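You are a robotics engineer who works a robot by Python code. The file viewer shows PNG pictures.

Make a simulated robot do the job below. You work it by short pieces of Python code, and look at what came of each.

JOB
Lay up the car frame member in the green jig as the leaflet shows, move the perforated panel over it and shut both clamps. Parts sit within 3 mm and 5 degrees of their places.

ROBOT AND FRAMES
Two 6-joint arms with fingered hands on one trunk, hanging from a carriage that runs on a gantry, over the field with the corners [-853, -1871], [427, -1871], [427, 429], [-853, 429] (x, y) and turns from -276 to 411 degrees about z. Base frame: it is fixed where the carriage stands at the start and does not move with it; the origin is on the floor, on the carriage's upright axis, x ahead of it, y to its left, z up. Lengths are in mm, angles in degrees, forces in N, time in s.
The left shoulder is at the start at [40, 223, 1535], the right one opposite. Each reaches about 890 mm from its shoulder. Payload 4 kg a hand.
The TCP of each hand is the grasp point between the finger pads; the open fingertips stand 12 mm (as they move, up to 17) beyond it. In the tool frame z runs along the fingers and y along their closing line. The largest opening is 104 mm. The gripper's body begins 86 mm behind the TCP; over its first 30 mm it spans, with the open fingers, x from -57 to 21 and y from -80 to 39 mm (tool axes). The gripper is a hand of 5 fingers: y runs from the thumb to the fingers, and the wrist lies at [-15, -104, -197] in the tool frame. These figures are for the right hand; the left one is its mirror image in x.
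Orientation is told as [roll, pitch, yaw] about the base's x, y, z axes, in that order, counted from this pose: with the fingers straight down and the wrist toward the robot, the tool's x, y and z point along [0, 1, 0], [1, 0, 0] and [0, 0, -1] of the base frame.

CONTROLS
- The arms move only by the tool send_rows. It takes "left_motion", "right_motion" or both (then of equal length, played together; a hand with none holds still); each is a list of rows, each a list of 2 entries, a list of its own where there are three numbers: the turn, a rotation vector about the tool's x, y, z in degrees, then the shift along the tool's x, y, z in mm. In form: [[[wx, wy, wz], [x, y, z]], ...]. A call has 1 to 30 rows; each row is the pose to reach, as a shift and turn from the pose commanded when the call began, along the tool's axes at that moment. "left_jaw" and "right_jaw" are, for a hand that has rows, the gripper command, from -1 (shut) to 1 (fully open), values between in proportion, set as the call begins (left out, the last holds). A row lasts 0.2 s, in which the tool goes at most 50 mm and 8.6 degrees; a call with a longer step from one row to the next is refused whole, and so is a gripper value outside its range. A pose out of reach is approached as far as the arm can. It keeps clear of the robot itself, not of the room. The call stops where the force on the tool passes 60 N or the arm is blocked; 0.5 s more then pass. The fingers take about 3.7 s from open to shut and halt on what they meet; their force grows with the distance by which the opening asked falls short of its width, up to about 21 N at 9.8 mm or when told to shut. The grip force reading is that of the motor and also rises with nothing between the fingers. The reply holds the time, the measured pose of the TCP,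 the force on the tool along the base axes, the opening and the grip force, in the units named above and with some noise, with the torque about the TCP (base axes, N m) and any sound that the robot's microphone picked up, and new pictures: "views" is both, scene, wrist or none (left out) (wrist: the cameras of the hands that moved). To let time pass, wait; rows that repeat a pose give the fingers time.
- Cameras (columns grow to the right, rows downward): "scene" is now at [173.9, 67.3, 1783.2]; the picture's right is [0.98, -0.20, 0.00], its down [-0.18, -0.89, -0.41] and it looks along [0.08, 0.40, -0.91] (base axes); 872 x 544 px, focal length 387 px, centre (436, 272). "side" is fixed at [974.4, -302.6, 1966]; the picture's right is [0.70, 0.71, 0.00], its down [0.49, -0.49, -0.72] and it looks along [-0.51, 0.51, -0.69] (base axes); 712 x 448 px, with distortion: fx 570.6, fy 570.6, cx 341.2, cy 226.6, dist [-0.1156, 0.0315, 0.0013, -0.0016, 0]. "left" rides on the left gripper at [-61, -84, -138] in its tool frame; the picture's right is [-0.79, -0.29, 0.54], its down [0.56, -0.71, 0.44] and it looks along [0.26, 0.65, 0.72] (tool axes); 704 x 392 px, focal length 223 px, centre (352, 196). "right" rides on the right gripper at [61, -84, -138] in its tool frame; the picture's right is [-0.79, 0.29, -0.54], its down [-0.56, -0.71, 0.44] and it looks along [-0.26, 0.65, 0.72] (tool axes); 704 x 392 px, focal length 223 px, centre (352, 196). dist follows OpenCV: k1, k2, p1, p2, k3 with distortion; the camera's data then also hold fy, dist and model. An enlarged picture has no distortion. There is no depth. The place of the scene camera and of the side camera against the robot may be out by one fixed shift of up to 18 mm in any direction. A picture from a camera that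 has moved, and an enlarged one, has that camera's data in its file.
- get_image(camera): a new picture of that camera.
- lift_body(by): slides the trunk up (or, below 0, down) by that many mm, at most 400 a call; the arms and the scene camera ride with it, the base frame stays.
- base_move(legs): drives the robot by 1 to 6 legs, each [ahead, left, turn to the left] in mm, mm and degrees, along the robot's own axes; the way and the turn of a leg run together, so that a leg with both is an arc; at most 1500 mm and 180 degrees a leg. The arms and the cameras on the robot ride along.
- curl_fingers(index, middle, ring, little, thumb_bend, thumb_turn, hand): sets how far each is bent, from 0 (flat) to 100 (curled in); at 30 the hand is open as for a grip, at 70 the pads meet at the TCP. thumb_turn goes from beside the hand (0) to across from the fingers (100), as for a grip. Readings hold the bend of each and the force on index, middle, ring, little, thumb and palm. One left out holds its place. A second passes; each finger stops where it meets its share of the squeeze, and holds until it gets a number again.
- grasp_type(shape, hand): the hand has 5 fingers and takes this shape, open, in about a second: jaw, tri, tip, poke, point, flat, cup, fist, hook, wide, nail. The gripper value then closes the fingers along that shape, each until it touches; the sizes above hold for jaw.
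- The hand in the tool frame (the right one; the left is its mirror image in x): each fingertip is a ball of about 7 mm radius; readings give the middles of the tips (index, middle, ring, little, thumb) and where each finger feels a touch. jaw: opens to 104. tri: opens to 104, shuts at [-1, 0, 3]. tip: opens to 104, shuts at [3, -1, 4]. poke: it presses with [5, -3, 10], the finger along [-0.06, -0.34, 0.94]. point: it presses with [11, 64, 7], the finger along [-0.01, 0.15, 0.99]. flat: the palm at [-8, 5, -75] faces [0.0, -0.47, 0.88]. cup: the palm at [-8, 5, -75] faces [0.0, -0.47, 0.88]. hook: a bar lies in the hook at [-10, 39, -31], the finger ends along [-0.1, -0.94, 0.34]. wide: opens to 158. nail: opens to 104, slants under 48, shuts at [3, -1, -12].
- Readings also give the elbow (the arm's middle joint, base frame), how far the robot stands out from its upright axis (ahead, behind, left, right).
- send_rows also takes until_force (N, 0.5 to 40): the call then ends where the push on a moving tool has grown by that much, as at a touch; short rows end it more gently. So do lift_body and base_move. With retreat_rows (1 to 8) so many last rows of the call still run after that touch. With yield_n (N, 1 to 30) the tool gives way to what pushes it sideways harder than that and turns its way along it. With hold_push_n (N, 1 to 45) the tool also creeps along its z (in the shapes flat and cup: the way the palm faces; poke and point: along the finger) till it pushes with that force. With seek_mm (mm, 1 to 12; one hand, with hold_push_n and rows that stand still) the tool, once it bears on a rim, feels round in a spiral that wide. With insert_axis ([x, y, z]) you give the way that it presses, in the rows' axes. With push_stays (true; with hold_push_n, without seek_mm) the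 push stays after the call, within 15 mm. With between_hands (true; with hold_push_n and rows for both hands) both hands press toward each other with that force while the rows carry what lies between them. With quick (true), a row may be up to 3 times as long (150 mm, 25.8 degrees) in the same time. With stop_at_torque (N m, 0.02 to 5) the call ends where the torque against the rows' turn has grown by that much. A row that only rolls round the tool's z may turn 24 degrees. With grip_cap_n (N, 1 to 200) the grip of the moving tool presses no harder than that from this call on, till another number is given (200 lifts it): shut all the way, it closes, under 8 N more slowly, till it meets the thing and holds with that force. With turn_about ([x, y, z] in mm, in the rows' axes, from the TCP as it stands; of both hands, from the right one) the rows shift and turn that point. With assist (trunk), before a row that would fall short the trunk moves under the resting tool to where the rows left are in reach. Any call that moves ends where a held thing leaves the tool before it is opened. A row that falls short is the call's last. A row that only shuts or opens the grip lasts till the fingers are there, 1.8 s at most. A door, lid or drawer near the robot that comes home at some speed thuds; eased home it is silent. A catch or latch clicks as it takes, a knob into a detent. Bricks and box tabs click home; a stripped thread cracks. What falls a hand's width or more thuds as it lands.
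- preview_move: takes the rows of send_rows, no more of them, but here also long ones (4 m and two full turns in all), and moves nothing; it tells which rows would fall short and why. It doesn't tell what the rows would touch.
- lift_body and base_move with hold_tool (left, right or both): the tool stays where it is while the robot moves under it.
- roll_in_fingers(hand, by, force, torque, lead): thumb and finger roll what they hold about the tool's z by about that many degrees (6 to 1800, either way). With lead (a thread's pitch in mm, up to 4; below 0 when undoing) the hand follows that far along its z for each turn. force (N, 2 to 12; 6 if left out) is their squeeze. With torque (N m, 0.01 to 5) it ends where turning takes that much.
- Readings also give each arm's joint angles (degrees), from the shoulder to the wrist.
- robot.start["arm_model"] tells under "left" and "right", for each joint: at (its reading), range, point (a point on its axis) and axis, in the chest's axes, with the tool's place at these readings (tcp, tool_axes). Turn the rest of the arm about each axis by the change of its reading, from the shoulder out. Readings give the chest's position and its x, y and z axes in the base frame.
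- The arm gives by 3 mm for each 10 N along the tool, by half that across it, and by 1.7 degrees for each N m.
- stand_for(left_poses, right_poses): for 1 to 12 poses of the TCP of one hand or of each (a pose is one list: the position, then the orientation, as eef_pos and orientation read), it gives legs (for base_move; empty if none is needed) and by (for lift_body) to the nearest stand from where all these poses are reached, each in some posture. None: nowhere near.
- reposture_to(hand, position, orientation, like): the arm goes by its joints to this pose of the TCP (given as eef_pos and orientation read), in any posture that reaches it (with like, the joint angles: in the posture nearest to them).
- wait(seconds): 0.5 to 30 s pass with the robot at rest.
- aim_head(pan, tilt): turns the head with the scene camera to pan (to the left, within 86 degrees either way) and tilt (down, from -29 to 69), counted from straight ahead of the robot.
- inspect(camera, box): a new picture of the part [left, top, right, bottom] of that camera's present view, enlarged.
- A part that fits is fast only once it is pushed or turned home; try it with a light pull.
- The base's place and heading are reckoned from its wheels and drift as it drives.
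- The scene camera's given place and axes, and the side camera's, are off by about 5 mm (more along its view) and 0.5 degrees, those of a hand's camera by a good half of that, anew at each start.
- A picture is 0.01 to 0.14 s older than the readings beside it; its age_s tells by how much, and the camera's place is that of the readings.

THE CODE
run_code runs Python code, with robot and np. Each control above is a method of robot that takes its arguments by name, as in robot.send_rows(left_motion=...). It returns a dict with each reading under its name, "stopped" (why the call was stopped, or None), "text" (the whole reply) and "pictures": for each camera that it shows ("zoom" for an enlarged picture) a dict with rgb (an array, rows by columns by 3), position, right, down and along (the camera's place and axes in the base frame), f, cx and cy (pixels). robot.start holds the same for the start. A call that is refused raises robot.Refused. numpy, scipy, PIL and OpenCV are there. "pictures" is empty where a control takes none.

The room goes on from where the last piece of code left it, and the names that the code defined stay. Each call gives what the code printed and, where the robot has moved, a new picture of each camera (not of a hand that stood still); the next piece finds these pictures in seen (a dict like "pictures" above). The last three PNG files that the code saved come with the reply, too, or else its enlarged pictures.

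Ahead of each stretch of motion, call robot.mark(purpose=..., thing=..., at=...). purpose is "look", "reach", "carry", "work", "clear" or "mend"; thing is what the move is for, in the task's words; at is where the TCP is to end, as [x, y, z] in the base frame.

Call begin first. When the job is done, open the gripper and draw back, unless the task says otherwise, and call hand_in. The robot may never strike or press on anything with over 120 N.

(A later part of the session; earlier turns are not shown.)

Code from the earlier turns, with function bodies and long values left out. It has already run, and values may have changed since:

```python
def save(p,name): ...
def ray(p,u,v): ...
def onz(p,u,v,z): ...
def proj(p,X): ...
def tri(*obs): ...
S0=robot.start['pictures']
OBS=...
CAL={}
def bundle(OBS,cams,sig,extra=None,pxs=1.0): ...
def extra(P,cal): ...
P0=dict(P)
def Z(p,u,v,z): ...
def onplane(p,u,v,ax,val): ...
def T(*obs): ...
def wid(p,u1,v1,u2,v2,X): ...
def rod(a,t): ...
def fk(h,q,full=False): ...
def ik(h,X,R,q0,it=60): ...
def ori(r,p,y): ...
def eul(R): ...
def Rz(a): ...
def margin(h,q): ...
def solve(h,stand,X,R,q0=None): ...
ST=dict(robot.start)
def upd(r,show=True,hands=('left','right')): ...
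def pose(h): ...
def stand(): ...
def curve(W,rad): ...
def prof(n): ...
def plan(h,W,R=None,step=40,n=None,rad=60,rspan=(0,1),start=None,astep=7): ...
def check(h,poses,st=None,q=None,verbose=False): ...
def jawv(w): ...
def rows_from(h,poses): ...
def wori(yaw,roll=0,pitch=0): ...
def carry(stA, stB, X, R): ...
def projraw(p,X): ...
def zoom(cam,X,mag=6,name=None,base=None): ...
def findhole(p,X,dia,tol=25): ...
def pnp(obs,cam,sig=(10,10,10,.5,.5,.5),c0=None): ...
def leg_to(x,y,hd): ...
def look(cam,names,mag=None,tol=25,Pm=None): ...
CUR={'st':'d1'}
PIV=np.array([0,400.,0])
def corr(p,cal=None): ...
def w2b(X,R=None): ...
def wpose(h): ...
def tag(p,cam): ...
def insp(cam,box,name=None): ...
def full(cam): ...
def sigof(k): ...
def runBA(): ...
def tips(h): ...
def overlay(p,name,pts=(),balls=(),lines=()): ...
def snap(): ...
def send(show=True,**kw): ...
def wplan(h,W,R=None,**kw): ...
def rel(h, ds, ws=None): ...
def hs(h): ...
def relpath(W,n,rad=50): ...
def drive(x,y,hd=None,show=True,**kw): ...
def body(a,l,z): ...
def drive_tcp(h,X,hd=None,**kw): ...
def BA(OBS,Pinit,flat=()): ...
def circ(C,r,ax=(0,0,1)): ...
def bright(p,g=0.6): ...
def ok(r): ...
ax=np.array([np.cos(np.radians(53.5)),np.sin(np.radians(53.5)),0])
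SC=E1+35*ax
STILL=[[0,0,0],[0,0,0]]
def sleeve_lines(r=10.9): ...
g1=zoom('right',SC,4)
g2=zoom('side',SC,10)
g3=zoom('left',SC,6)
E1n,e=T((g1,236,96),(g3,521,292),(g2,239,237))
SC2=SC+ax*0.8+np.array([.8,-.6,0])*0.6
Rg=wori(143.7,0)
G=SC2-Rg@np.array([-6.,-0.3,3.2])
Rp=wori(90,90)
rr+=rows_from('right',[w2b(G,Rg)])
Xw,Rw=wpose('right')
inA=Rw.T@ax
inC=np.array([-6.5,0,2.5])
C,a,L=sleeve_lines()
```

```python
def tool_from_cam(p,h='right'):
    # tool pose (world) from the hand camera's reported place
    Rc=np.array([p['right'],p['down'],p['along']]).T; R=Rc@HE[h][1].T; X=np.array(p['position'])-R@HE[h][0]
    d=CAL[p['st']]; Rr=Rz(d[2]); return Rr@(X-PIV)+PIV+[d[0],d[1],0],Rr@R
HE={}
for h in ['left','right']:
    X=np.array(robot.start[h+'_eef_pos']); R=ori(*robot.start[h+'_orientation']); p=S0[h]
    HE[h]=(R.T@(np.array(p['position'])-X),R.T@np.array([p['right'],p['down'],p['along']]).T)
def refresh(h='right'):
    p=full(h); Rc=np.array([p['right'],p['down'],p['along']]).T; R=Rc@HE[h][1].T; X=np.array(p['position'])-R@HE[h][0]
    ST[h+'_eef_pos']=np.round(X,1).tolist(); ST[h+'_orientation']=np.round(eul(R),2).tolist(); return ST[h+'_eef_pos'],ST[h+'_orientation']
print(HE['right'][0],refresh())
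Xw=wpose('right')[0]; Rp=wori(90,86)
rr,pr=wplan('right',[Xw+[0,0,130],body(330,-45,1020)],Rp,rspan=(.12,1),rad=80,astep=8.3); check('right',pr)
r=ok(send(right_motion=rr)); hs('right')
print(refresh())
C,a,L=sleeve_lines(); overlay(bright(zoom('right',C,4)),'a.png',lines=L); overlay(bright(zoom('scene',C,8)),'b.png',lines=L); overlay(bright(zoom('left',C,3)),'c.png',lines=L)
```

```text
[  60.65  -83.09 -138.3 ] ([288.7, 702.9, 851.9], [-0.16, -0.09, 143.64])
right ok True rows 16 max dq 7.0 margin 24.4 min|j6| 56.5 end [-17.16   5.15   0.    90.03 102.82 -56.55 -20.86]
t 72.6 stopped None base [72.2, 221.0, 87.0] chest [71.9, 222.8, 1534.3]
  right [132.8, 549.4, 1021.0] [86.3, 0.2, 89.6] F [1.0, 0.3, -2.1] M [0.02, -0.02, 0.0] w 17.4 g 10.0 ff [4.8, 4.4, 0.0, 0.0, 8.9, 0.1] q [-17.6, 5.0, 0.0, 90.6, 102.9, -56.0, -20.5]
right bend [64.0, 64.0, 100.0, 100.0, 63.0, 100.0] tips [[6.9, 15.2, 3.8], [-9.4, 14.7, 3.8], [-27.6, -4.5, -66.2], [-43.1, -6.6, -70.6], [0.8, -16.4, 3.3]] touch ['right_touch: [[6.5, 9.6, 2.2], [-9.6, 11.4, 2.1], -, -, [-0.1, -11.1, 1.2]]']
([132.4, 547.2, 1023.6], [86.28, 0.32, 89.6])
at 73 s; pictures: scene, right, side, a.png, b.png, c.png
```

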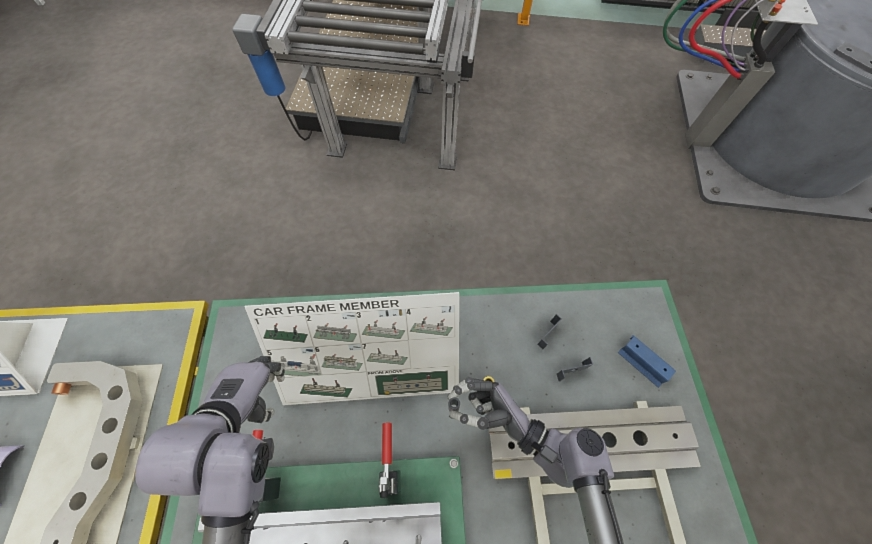

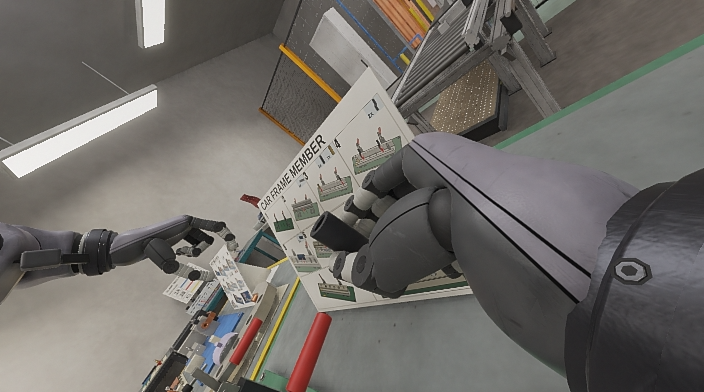

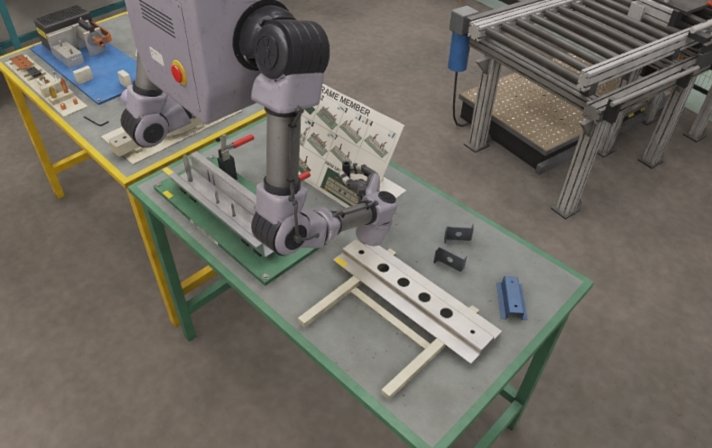

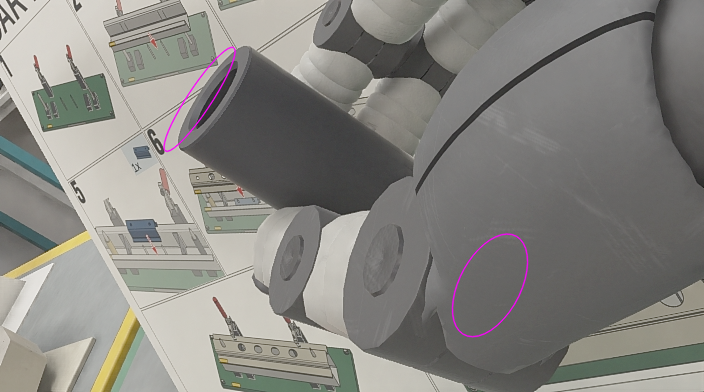

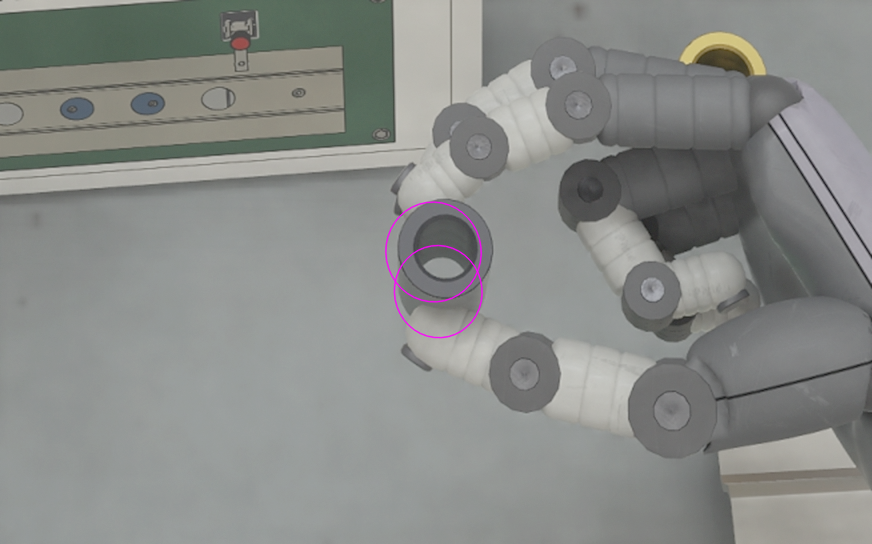

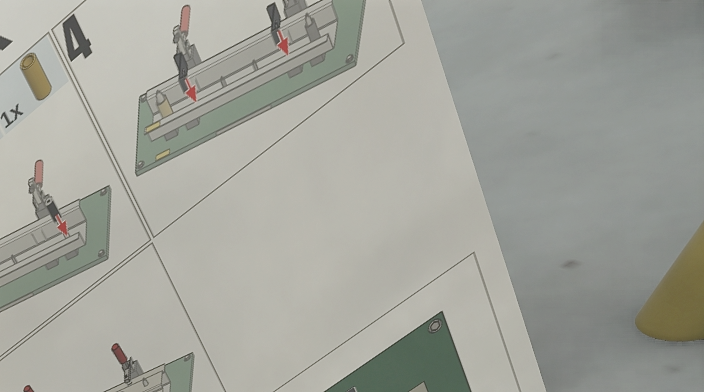

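```python
inC=np.array([-6.8,0,1.0]); inA=np.array([-1,0,.045]); inA/=np.linalg.norm(inA)
r=ok(drive_tcp('right',P0['pinR']+[1,0,0])); hs('right')
print(refresh())
C,a,L=sleeve_lines(); print(C,a)
g1=zoom('right',C,4); g2=zoom('scene',C-[0,0,20],9); g3=zoom('side',C-[0,0,20],9); g4=zoom('left',C-[0,0,20],4)
for g,n in zip([g2,g3,g4],'abc'): overlay(bright(g),n+'.png',pts=[P0['pinR']],lines=L)
```

```text
t 74.7 stopped None base [-7.0, -2.5, 87.5] chest [-6.5, -5.6, 1534.5]
  left [-270.4, 347.4, 1078.3] [-0.2, -0.1, 87.1] F [-0.4, 0.1, 0.7] M [0.0, 0.01, 0.01] w 43.6 g 0.1 ff [0.1, 0.1, 0.0, 0.0, 0.1, 0.0] q [-23.5, 4.1, 0.0, 131.6, 2.4, -70.9, 2.8]
  right [54.0, 319.2, 1021.4] [86.1, 0.2, 89.6] F [0.5, -0.3, -2.1] M [-0.03, -0.02, -0.02] w 17.9 g 11.4 ff [4.8, 4.2, 0.0, 0.0, 8.9, 0.1] q [-17.6, 5.0, 0.0, 90.5, 102.9, -56.1, -20.6]
right bend [64.0, 64.0, 100.0, 100.0, 63.0, 100.0] tips [[6.9, 15.2, 3.8], [-9.4, 15.2, 3.5], [-27.6, -4.5, -66.2], [-43.1, -6.6, -70.6], [0.8, -16.4, 3.3]] touch ['right_touch: [[6.3, 10.1, 1.5], [-9.9, 10.5, 1.9], -, -, [1.0, -10.7, 0.9]]']
([53.7, 319.7, 1022.8], [86.17, 0.24, 89.72])
[  53.16  319.88 1015.95] [ 0.02 -0.   -1.  ]
at 75 s; pictures: scene, right, left, side, a.png, b.png, c.png
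```

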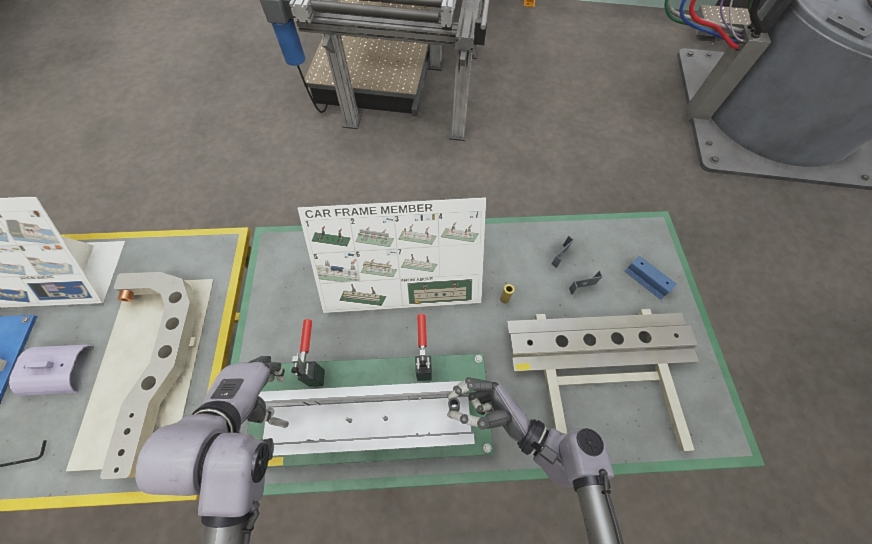

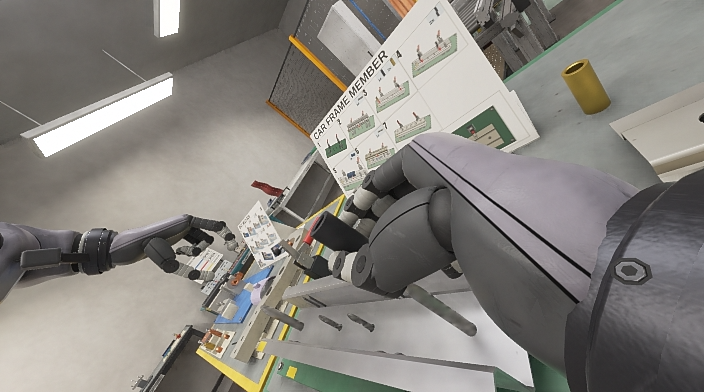

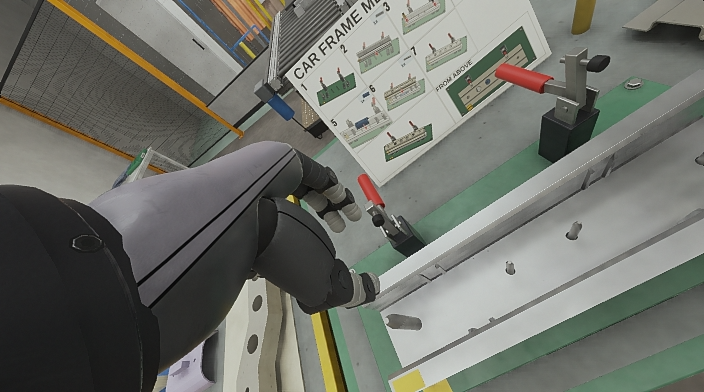

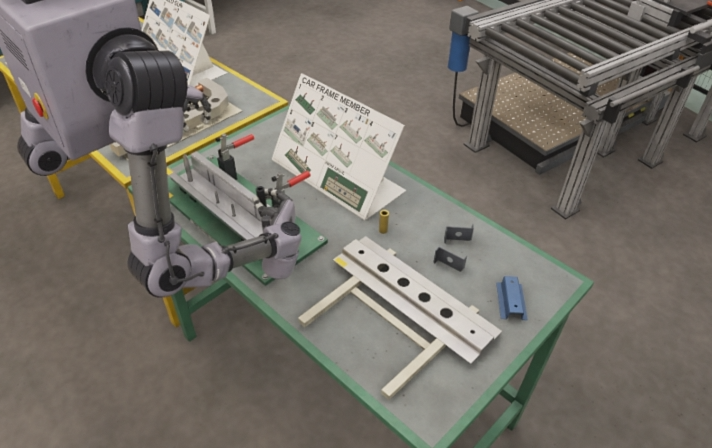

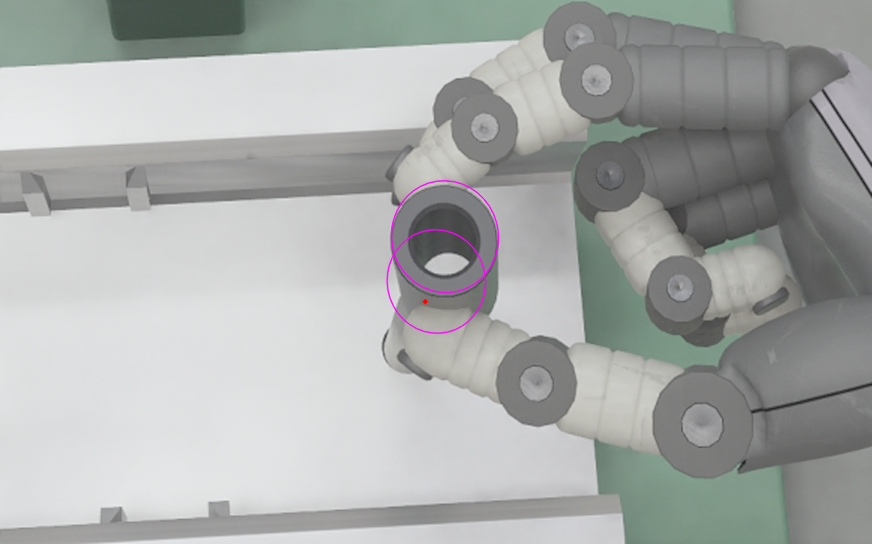

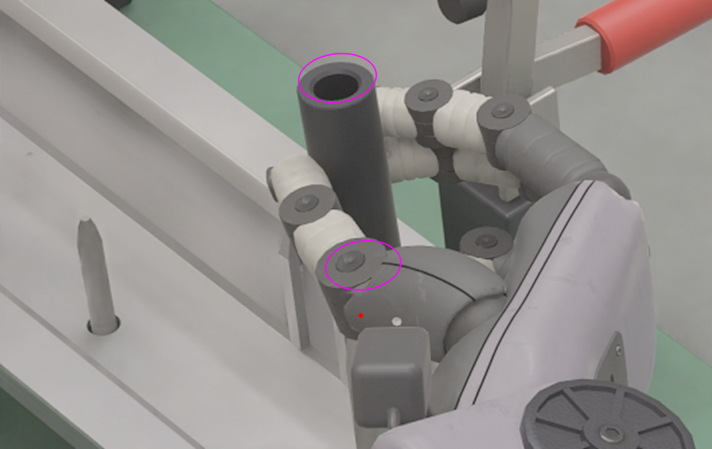

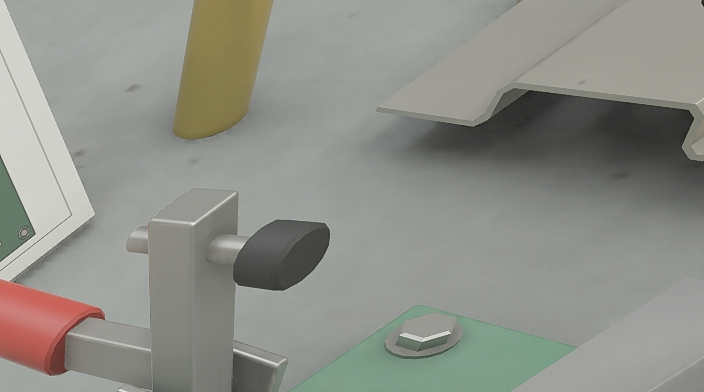

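```python
def localize(names=('pan_h1','pan_o2','pan_h2','blue1'),extra=()):
    for n,o in look('scene',names).items(): OBS[n].append(o)
    for n,p,u,v in extra: OBS[n].append((p,u,v))
    cal,P,D,sd=runBA(); print('drift',CAL[CUR['st']],[(n,D[n][-1]) for n,*_ in extra])
g5=zoom('scene',[-130,318,907],9); overlay(g5,'a.png',pts=[P0['spL'],P0['spR']])
g6=zoom('right',P0['pinR'],4); overlay(bright(g6),'b.png',pts=[P0['pinR']],lines=L)
localize()
top,e=T((g2,445,240),(g3,336,86)); bot=Z(g2,447,283,top[2]-70); print(top,e,bot,P0['pinR'])
print('ring pip',Z(g2,609,175,997),'thumb mp',Z(g2,701,424,1035),wpose('right')[0])
```

```text
scene pan_h1 [0.35 0.37 0.  ]
scene pan_o2 [0.47 0.45 0.  ]
scene pan_h2 [0.36 0.44 0.  ]
scene blue1 [0.31 0.4  0.  ]
drift [-0.34 -0.11 -0.01] []
[  52.35  319.36 1048.1 ] [0.1, 0.1] [ 56.26 319.19 978.1 ] [ 52.23 317.8  961.16]
ring pip [ 92.36 337.74 997.  ] thumb mp [ 102.6   282.78 1035.  ] [  53.34  319.58 1022.8 ]
at 75 s; pictures: a.png, b.png
```

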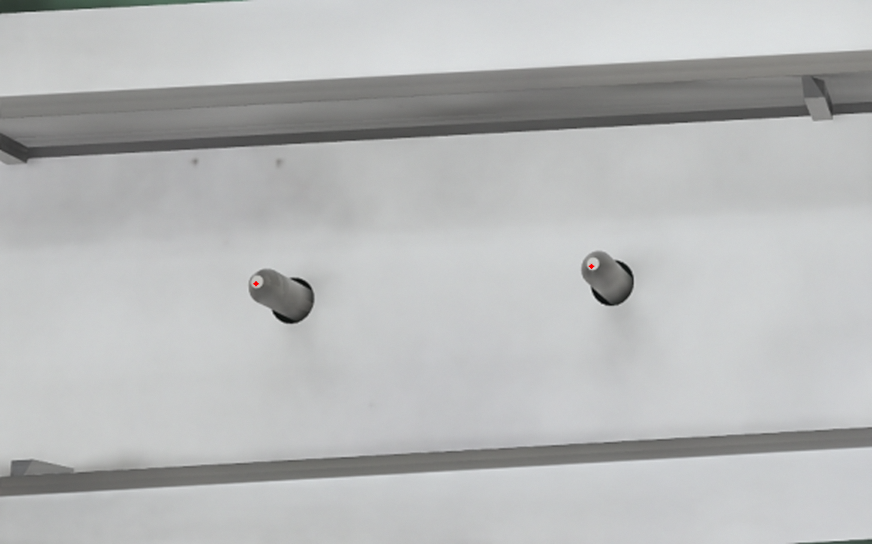

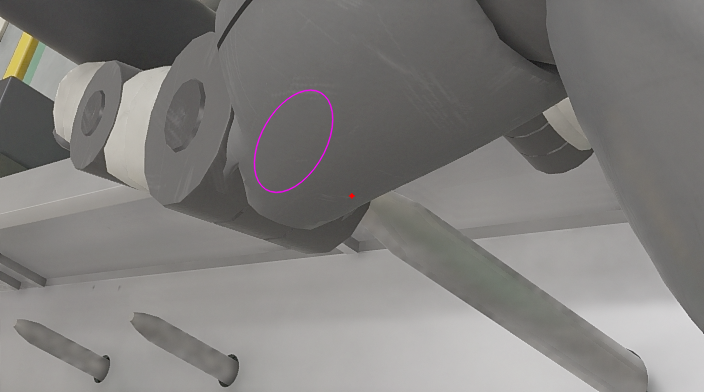

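```python
zs=[-4,-8,-12]+list(np.linspace(-17,-84,15))
ds=[np.array([-1.5,-1.4,0])*min(1,(i+1)/2)+[0,0,z] for i,z in enumerate(zs)]; ws=[np.array([0,3.2,0])*min(1,(i+1)/2) for i in range(len(zs))]
r=send(right_motion=rel('right',ds,ws),until_force=4); hs('right')
g3=zoom('side',[60,318,930],6); overlay(bright(g3),'a.png',pts=[P0['pinR']]); overlay(bright(zoom('scene',[60,318,930],8)),'b.png',pts=[P0['pinR']])
```

```text
t 78.8 stopped None base [-7.3, -8.3, 87.0] chest [-6.6, -6.1, 1534.5]
  right [52.2, 318.8, 937.2] [89.4, 0.1, 89.6] F [-0.3, -0.8, -2.1] M [0.0, 0.04, -0.01] w 18.1 g 12.6 ff [6.1, 5.1, 0.0, 0.0, 10.9, 0.0] q [-3.2, 4.8, 0.0, 53.3, 116.7, -66.5, -44.2]
right bend [64.0, 64.0, 100.0, 100.0, 63.0, 100.0] tips [[6.9, 15.2, 3.8], [-9.4, 15.2, 3.5], [-27.6, -4.5, -66.2], [-43.1, -6.6, -70.6], [0.7, -15.9, 1.4]] touch ['right_touch: [[6.8, 10.0, 1.3], [-9.8, 10.6, 2.1], -, -, [0.5, -11.2, 1.2]]']
at 79 s; pictures: scene, right, side, a.png, b.png
```

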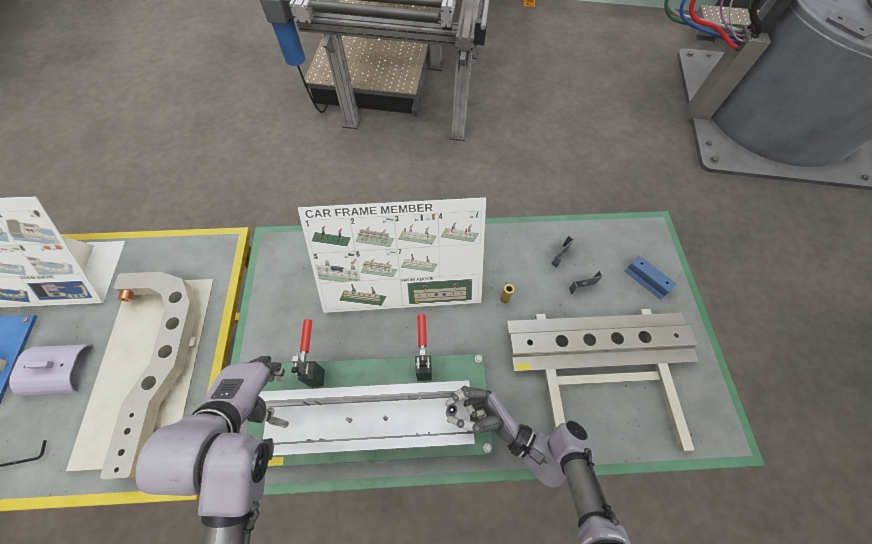

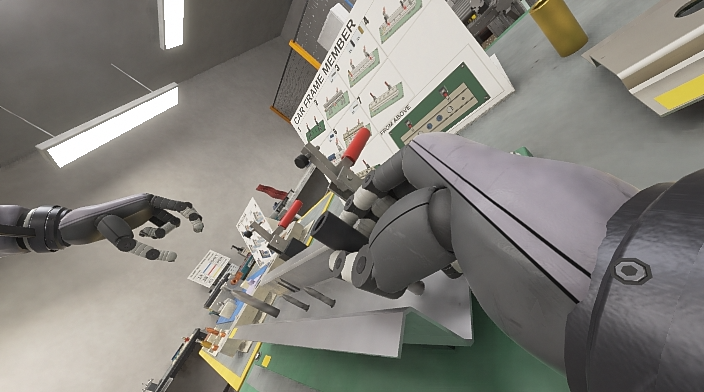

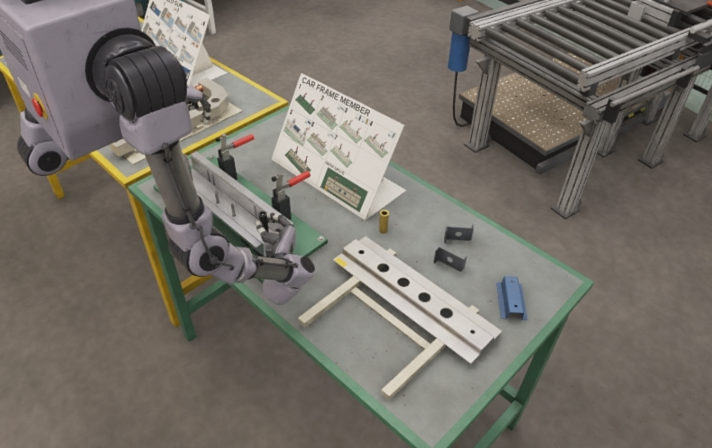

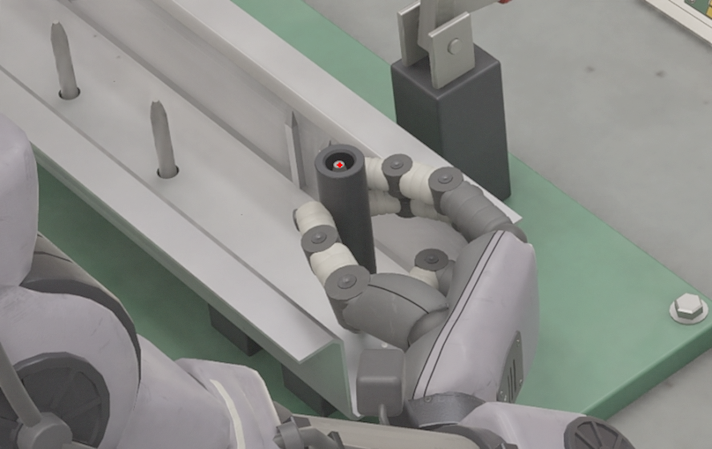

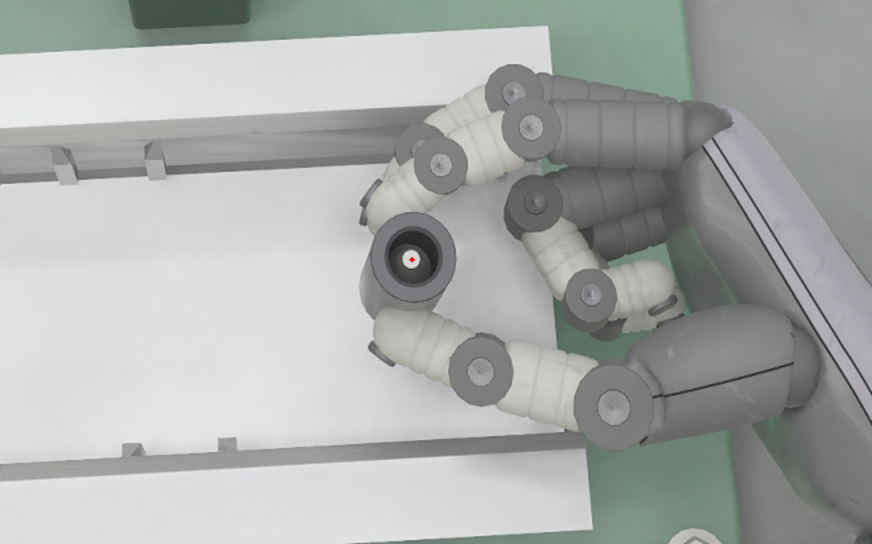

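```python
def snd(): print([l for l in ST['text'].split('\n') if not l.startswith(('left','right','chest','head','trunk','robot','stands','time'))])
robot.mark(purpose='clear',thing='black sleeve',at=body(500,-190,985).tolist())
r=send(right_motion=[STILL],right_jaw=jawv(40)); snd()
Xw=wpose('right')[0]
rr,pr=wplan('right',[Xw+[45,0,65],body(500,-190,985)],wori(120),rspan=(.2,1),rad=40,astep=8.3); check('right',pr)
r=ok(send(right_motion=rr))
L=[circ([*P0['pinR'][:2],932.3],10.9),circ([*P0['pinR'][:2],862.3],10.9)]
overlay(bright(zoom('side',[52,318,910],8)),'a.png',lines=L)
robot.mark(purpose='reach',thing='gold sleeve',at=[float(P0['gold'][0]),float(P0['gold'][1]),878])
r=ok(drive_tcp('right',P0['gold'])); print(refresh())
g1=zoom('right',P0['gold'],4); overlay(g1,'b.png',pts=[P0['gold']],lines=[circ(P0['gold'],12.75)])
```

```text
t 80.5 stopped None base [-7.3, -8.3, 87.0] chest [-6.6, -6.1, 1534.5]
  right [52.3, 318.4, 937.1] [89.3, 0.0, 89.7] F [0.7, 0.4, -0.6] M [0.01, 0.02, -0.02] w 41.6 g 0.0 ff [0.1, 0.0, 0.0, 0.0, 0.0, 0.0] q [-3.3, 4.8, 0.0, 53.5, 116.6, -66.4, -44.1]
[]
right ok True rows 17 max dq 9.8 margin 19.6 min|j6| 57.7 end [  6.3   -3.36   0.    90.83  17.65 -66.35 -36.25]
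t 84.3 stopped None base [-7.3, -8.3, 87.0] chest [-6.6, -6.1, 1534.5]
  right [208.8, 481.2, 984.3] [0.4, 0.4, 120.1] F [0.4, -0.3, -0.2] M [-0.02, 0.0, 0.01] w 41.5 g 0.0 ff [0.0, 0.0, 0.0, 0.0, 0.0, 0.0] q [6.3, -3.0, 0.0, 90.8, 18.0, -66.8, -36.0]
t 85.8 stopped None base [6.5, 122.5, 87.1] chest [6.4, 122.6, 1534.9]
  left [-257.8, 478.1, 1079.2] [-0.2, -0.1, 87.1] F [-0.5, -0.3, 1.0] M [0.01, 0.02, 0.0] w 43.6 g 0.1 ff [0.1, 0.0, 0.0, 0.1, 0.0, 0.0] q [-23.5, 4.1, 0.0, 131.6, 2.4, -70.9, 2.8]
  right [222.8, 610.9, 985.3] [0.4, 0.2, 120.2] F [0.7, 0.2, -0.3] M [-0.02, -0.03, -0.01] w 41.5 g 0.1 ff [0.0, 0.1, 0.1, 0.0, 0.1, 0.1] q [6.2, -3.0, 0.0, 91.0, 18.0, -66.8, -36.0]
([223.8, 609.9, 985.8], [0.39, 0.29, 120.13])
at 86 s; pictures: scene, right, left, side, a.png, b.png
```

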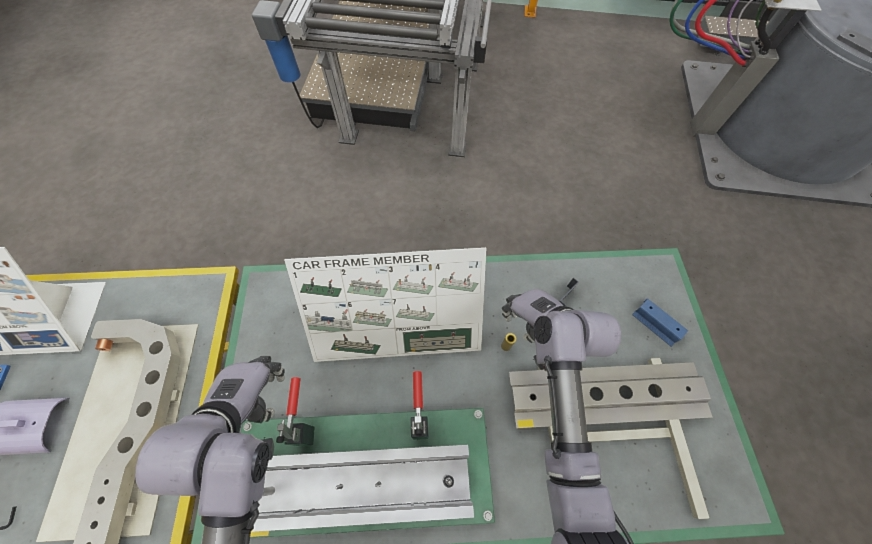

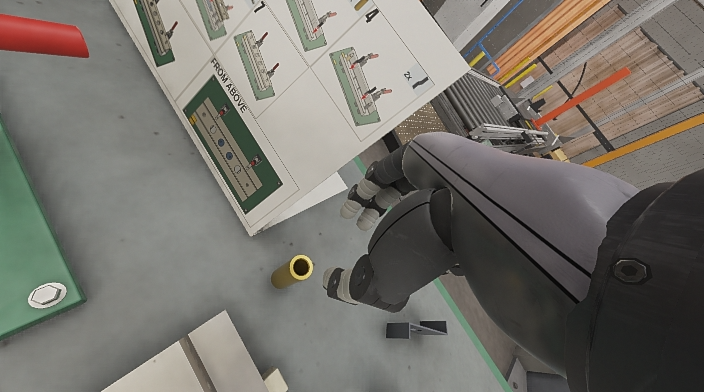

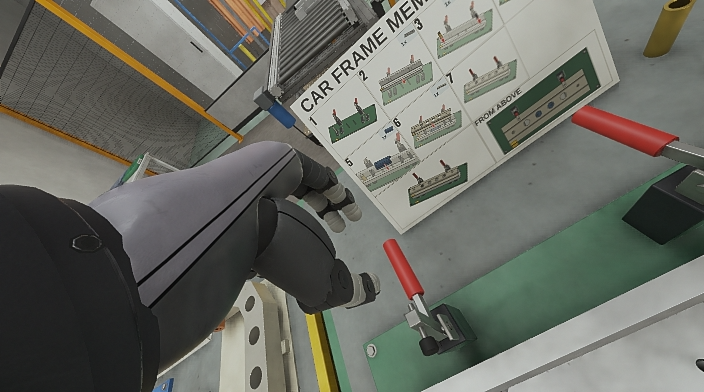

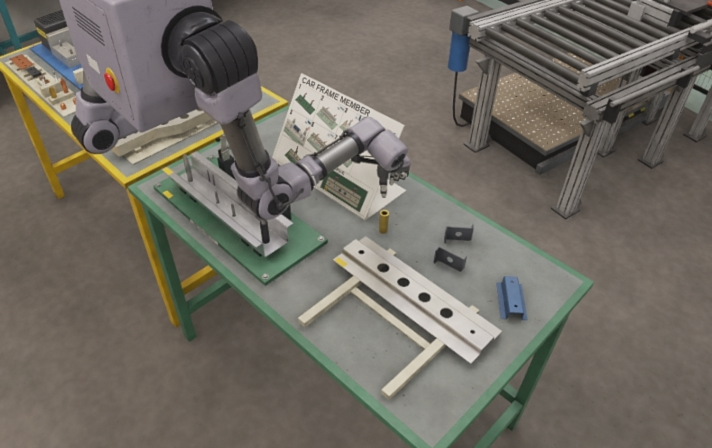

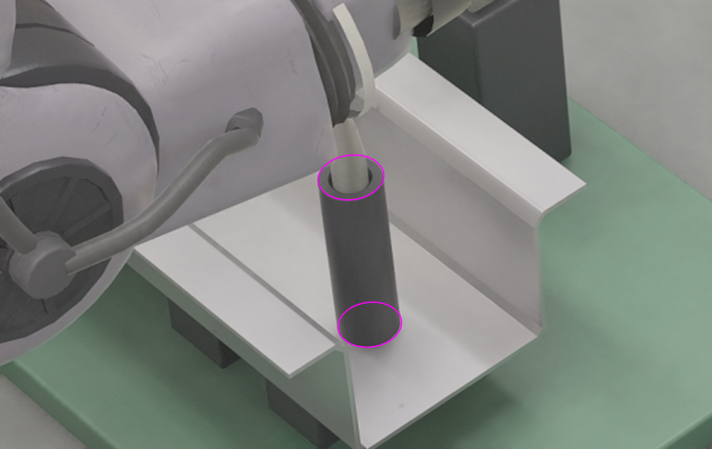

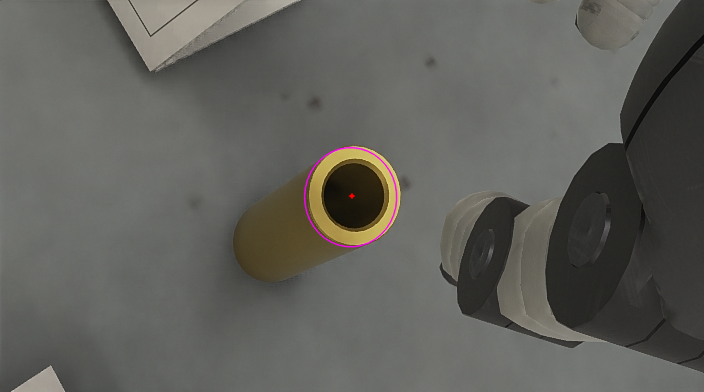

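```python
localize(names=('pan_h1','pan_o4','pan_h2','blue2'),extra=[('gold',g1,355,195)])
Rg=wori(120); G=P0['gold']+Rg@[1.2,-.7,24]
rr,pr=wplan('right',[G+[0,0,70],G],Rg,n=9,rspan=(0,.5))
r=ok(send(right_motion=rr)); refresh()
Xw,Rw=wpose('right'); e=Rw.T@(G-Xw); print('err in tool',e)
r=ok(send(right_motion=[[[0,0,0],[e[0]*.7,e[1]*.7,0]]]*6,right_jaw=-1,grip_cap_n=5)); hs('right')
g1=zoom('right',P0['gold']-[0,0,25],3); overlay(g1,'a.png',lines=[circ(P0['gold'],12.5),circ(P0['gold']-[0,0,70],12.5)])
```

```text
scene pan_h1 [-0.   -0.12  0.  ]
scene pan_o4 [ 0.07 -0.05  0.  ]
scene pan_h2 [ 0.06 -0.04  0.  ]
scene blue2 [ 0.08 -0.02  0.  ]
drift [-0.51 -0.51 -0.01] [('gold', 0.06)]
t 87.9 stopped None base [7.4, 121.6, 87.0] chest [6.4, 123.0, 1534.9]
  right [221.6, 611.0, 865.2] [0.3, 0.0, 120.3] F [0.0, -0.1, 0.6] M [-0.01, 0.02, 0.0] w 41.5 g 0.1 ff [0.0, 0.1, 0.1, 0.0, 0.0, 0.2] q [11.3, -2.0, 0.0, 62.7, 25.1, -44.9, -46.4]
err in tool [-0.8   0.19  0.45]
t 90.5 stopped None base [7.4, 121.6, 87.0] chest [6.4, 123.1, 1534.9]
  right [221.3, 612.2, 864.3] [0.3, 0.0, 120.3] F [-0.5, 0.5, 0.0] M [0.0, -0.02, 0.02] w 19.1 g 5.3 ff [2.7, 2.1, 0.0, 0.1, 4.5, 0.0] q [11.5, -2.0, 0.0, 62.5, 25.2, -44.9, -46.5]
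right bend [64.0, 65.0, 100.0, 100.0, 61.0, 100.0] tips [[7.7, 14.3, 3.8], [-10.4, 14.4, 4.3], [-26.6, -5.3, -63.1], [-42.2, -7.9, -69.0], [-0.5, -19.9, 3.1]] touch ['right_mean force: [-0.01, 0.17, 0.14]', 'right_touch: [[3.8, 10.9, 4.1], [-5.8, 9.4, 4.4], -, -, [0.0, -12.6, 2.8]]']
at 91 s; pictures: scene, right, side, a.png
```

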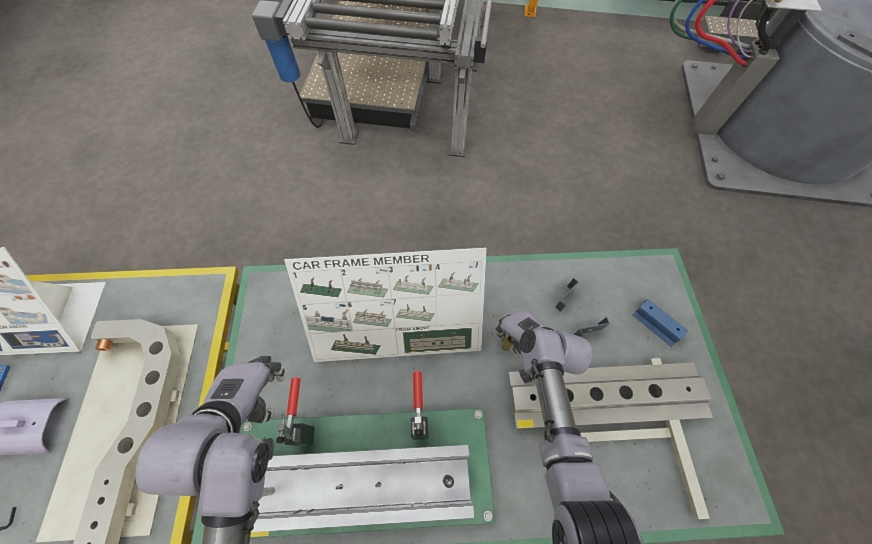

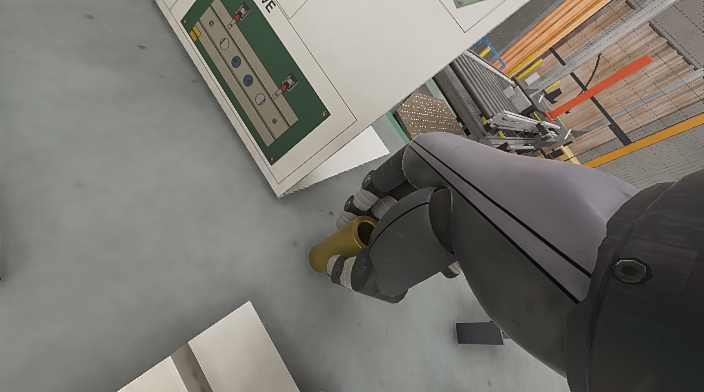

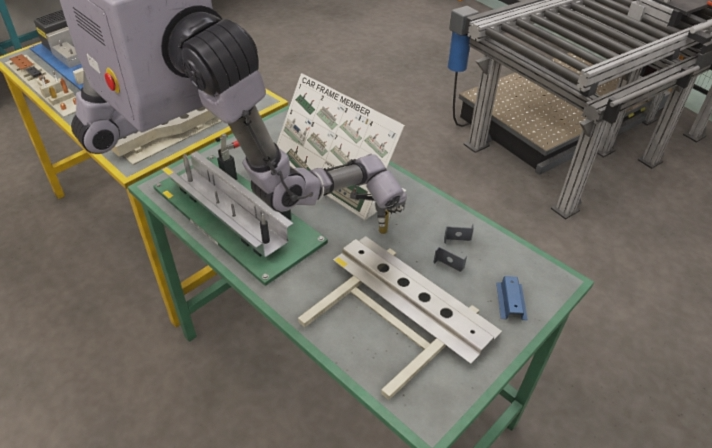

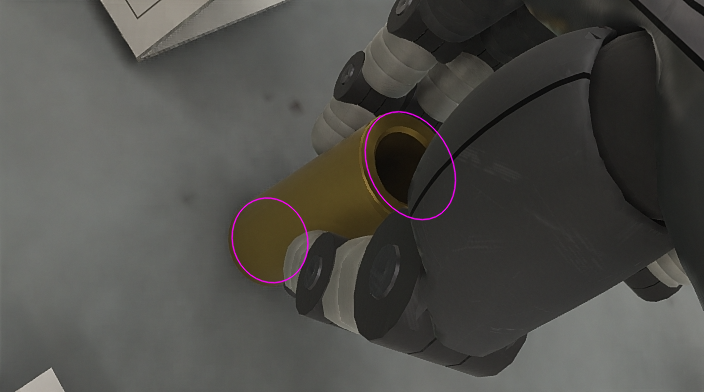

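```python
Xw,Rw=wpose('right'); inC=Rw.T@(P0['gold']-[0,0,35]-Xw); inA=Rw.T@np.array([0,0,-1.]); print(inC)
r=ok(send(right_motion=rel('right',[[0,0,2.5]]))); hs('right'); refresh()
BOX=[270,185,430,295]
C,a,L=sleeve_lines(12.5); overlay(bright(insp('right',BOX)),'a.png',lines=L)
for i in range(3):
    t=ST['right_fingertips']
    if abs(t[4][0])>2 or abs(t[0][1]-t[1][1])>2.5 or ST['right_grip_width']<17.5: break
    r=ok(upd(robot.wait(seconds=0.5),hands=['right'])); snap(); hs('right')
refresh(); C,a,L=sleeve_lines(12.5); overlay(bright(insp('right',BOX)),'b.png',lines=L); overlay(bright(zoom('side',C,10)),'c.png',lines=L)
```

```text
[-0.96 -1.38  9.95]
t 91.1 stopped None base [7.4, 121.6, 87.0] chest [6.4, 123.0, 1534.9]
  right [221.4, 611.4, 866.3] [0.3, 0.0, 120.3] F [0.2, 0.2, -1.1] M [0.03, -0.02, 0.01] w 18.3 g 4.8 ff [2.4, 2.2, 0.0, 0.0, 4.4, 0.0] q [11.3, -2.0, 0.0, 63.1, 25.0, -45.3, -46.2]
right bend [64.0, 65.0, 100.0, 100.0, 61.0, 100.0] tips [[7.7, 14.3, 3.8], [-10.4, 14.4, 4.3], [-27.6, -4.6, -63.7], [-43.2, -8.5, -68.7], [-0.5, -19.9, 3.1]] touch ['right_touch: [[3.2, 10.8, 4.2], [-6.8, 9.3, 3.3], -, -, [-0.1, -13.8, 2.9]]']
t 91.6 stopped None base [7.4, 121.6, 87.0] chest [6.4, 123.0, 1534.9]
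  right [221.3, 611.2, 866.4] [0.3, 0.0, 120.3] F [0.1, 0.5, -0.9] M [0.03, 0.0, 0.01] w 18.3 g 4.8 ff [2.4, 2.2, 0.0, 0.0, 4.5, 0.0] q [11.3, -2.0, 0.0, 63.1, 25.0, -45.2, -46.2]
right bend [64.0, 65.0, 100.0, 100.0, 61.0, 100.0] tips [[7.7, 14.3, 3.8], [-10.4, 14.4, 4.3], [-27.6, -4.6, -63.7], [-43.2, -8.5, -68.7], [-0.5, -19.9, 3.1]] touch ['right_mean force: [0.22, 0.29, -1.39]', 'right_touch: [[4.0, 10.7, 4.5], [-7.2, 10.2, 3.9], -, -, [-0.5, -12.2, 3.3]]']
t 92.1 stopped None base [7.4, 121.6, 87.0] chest [6.4, 123.0, 1534.9]
  right [221.3, 611.3, 866.4] [0.3, 0.0, 120.3] F [0.2, 0.2, -1.3] M [0.02, -0.01, 0.02] w 18.3 g 4.8 ff [2.4, 2.2, 0.1, 0.0, 4.4, 0.0] q [11.3, -2.0, 0.0, 63.1, 25.0, -45.2, -46.2]
right bend [64.0, 65.0, 100.0, 100.0, 61.0, 100.0] tips [[7.7, 14.3, 3.8], [-10.4, 14.4, 4.3], [-27.6, -4.6, -63.7], [-43.2, -8.5, -68.7], [-0.5, -19.9, 3.1]] touch ['right_mean force: [-0.14, -0.27, -1.47]', 'right_touch: [[4.3, 10.5, 3.8], [-6.8, 10.1, 3.7], -, -, [0.5, -13.3, 3.0]]']
t 92.6 stopped None base [7.4, 121.6, 87.0] chest [6.4, 123.0, 1534.9]
  right [221.4, 611.3, 866.4] [0.3, 0.0, 120.3] F [0.0, -0.2, -1.6] M [0.02, -0.03, 0.0] w 18.3 g 5.3 ff [2.4, 2.2, 0.1, 0.1, 4.4, 0.0] q [11.3, -2.0, 0.0, 63.1, 25.0, -45.2, -46.2]
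right bend [64.0, 65.0, 100.0, 100.0, 61.0, 100.0] tips [[7.7, 14.3, 3.8], [-10.4, 14.4, 4.3], [-27.6, -4.6, -63.7], [-43.2, -8.5, -68.7], [-0.5, -19.9, 3.1]] touch ['right_mean force: [-0.17, 0.42, -1.27]', 'right_touch: [[4.1, 10.8, 3.5], [-7.1, 9.7, 3.5], -, -, [-0.7, -12.7, 2.9]]']
at 93 s; pictures: scene, side, a.png, b.png, c.png
```

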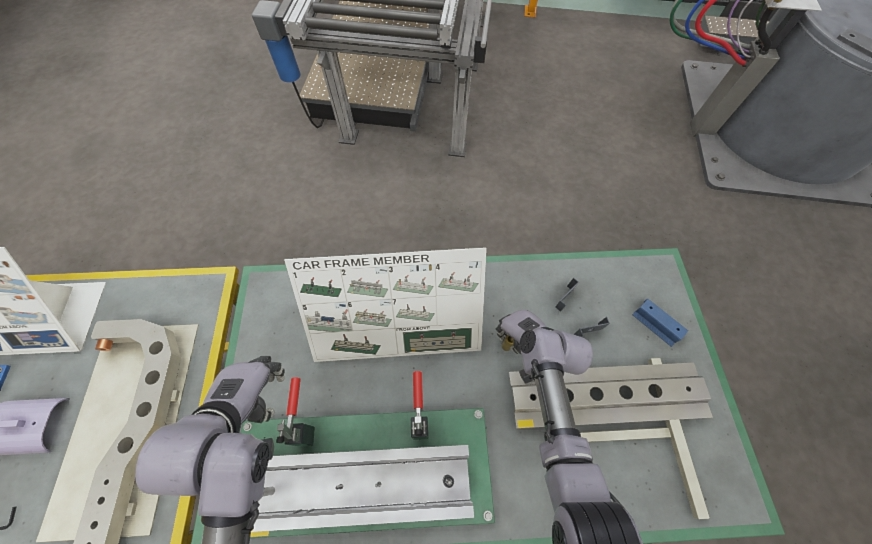

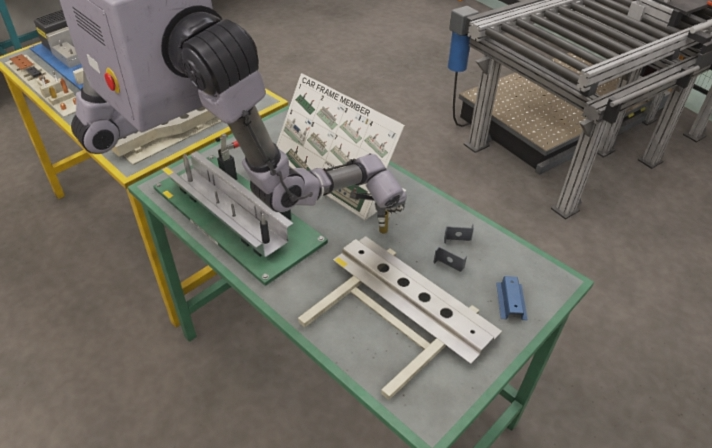

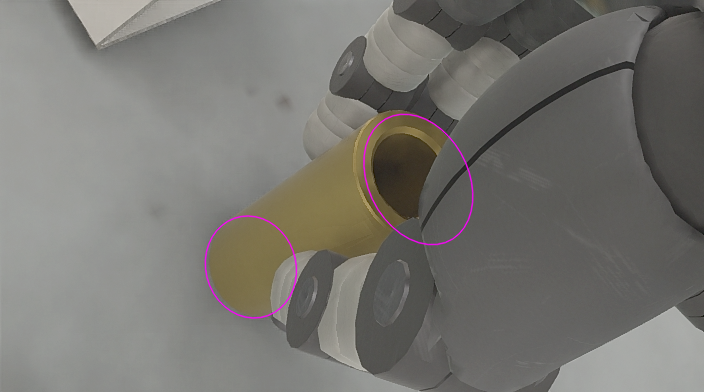

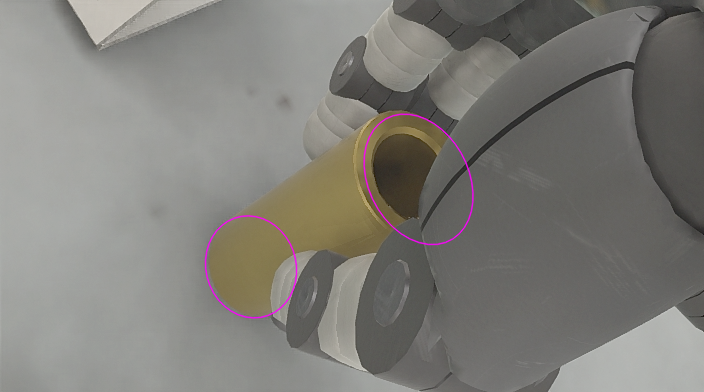

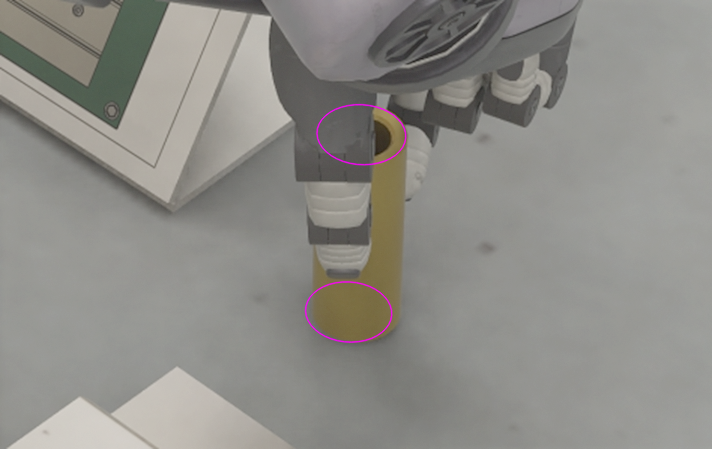

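```python
robot.mark(purpose='carry',thing='gold sleeve',at=[float(P0['pinL'][0]),float(P0['pinL'][1]),907])
n=14; zs=162*(1-np.cos(np.pi*np.arange(1,n+1)/n))/2
r=ok(send(right_motion=rel('right',[[0,0,z] for z in zs]))); hs('right'); refresh()
assert ST['right_grip_width']>17.3 and ST['right_finger forces'][4]>3.5
r=ok(drive_tcp('right',P0['pinL'])); hs('right'); print(refresh())
C,a,L=sleeve_lines(12.5)
g1=insp('right',[255,185,425,300]); g2=zoom('scene',C-[0,0,25],9); g3=zoom('side',C-[0,0,25],10)
for g,n in zip([g1,g2,g3],'abc'): overlay(bright(g),n+'.png',pts=[P0['pinL']],lines=L)
```

```text
t 95.9 stopped None base [7.4, 121.6, 87.0] chest [6.4, 122.9, 1534.9]
  right [220.9, 611.8, 1029.9] [0.3, 0.0, 120.3] F [-1.1, -0.3, -1.4] M [-0.03, 0.01, 0.0] w 17.3 g 4.6 ff [2.7, 2.1, 0.0, 0.0, 4.7, 0.0] q [6.4, -3.7, 0.0, 98.6, 16.6, -74.0, -33.7]
right bend [64.0, 63.0, 100.0, 100.0, 61.0, 100.0] tips [[7.7, 14.3, 3.8], [-10.7, 14.7, 4.5], [-27.6, -4.6, -63.7], [-43.2, -8.5, -68.7], [-0.5, -19.9, 3.1]] touch ['right_touch: [[3.5, 11.2, 3.6], [-7.2, 9.5, 5.0], -, -, [0.5, -12.8, 2.6]]']
Traceback (most recent call last):
  File "code58", line 5, in <module>
    assert ST['right_grip_width']>17.3 and ST['right_finger forces'][4]>3.5
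           ^^^^^^^^^^^^^^^^^^^^^^^^^^^^^^^^^^^^^^^^^^^^^^^^^^^^^^^^^^^^^^^^
AssertionError
at 96 s; pictures: scene, right, side
```

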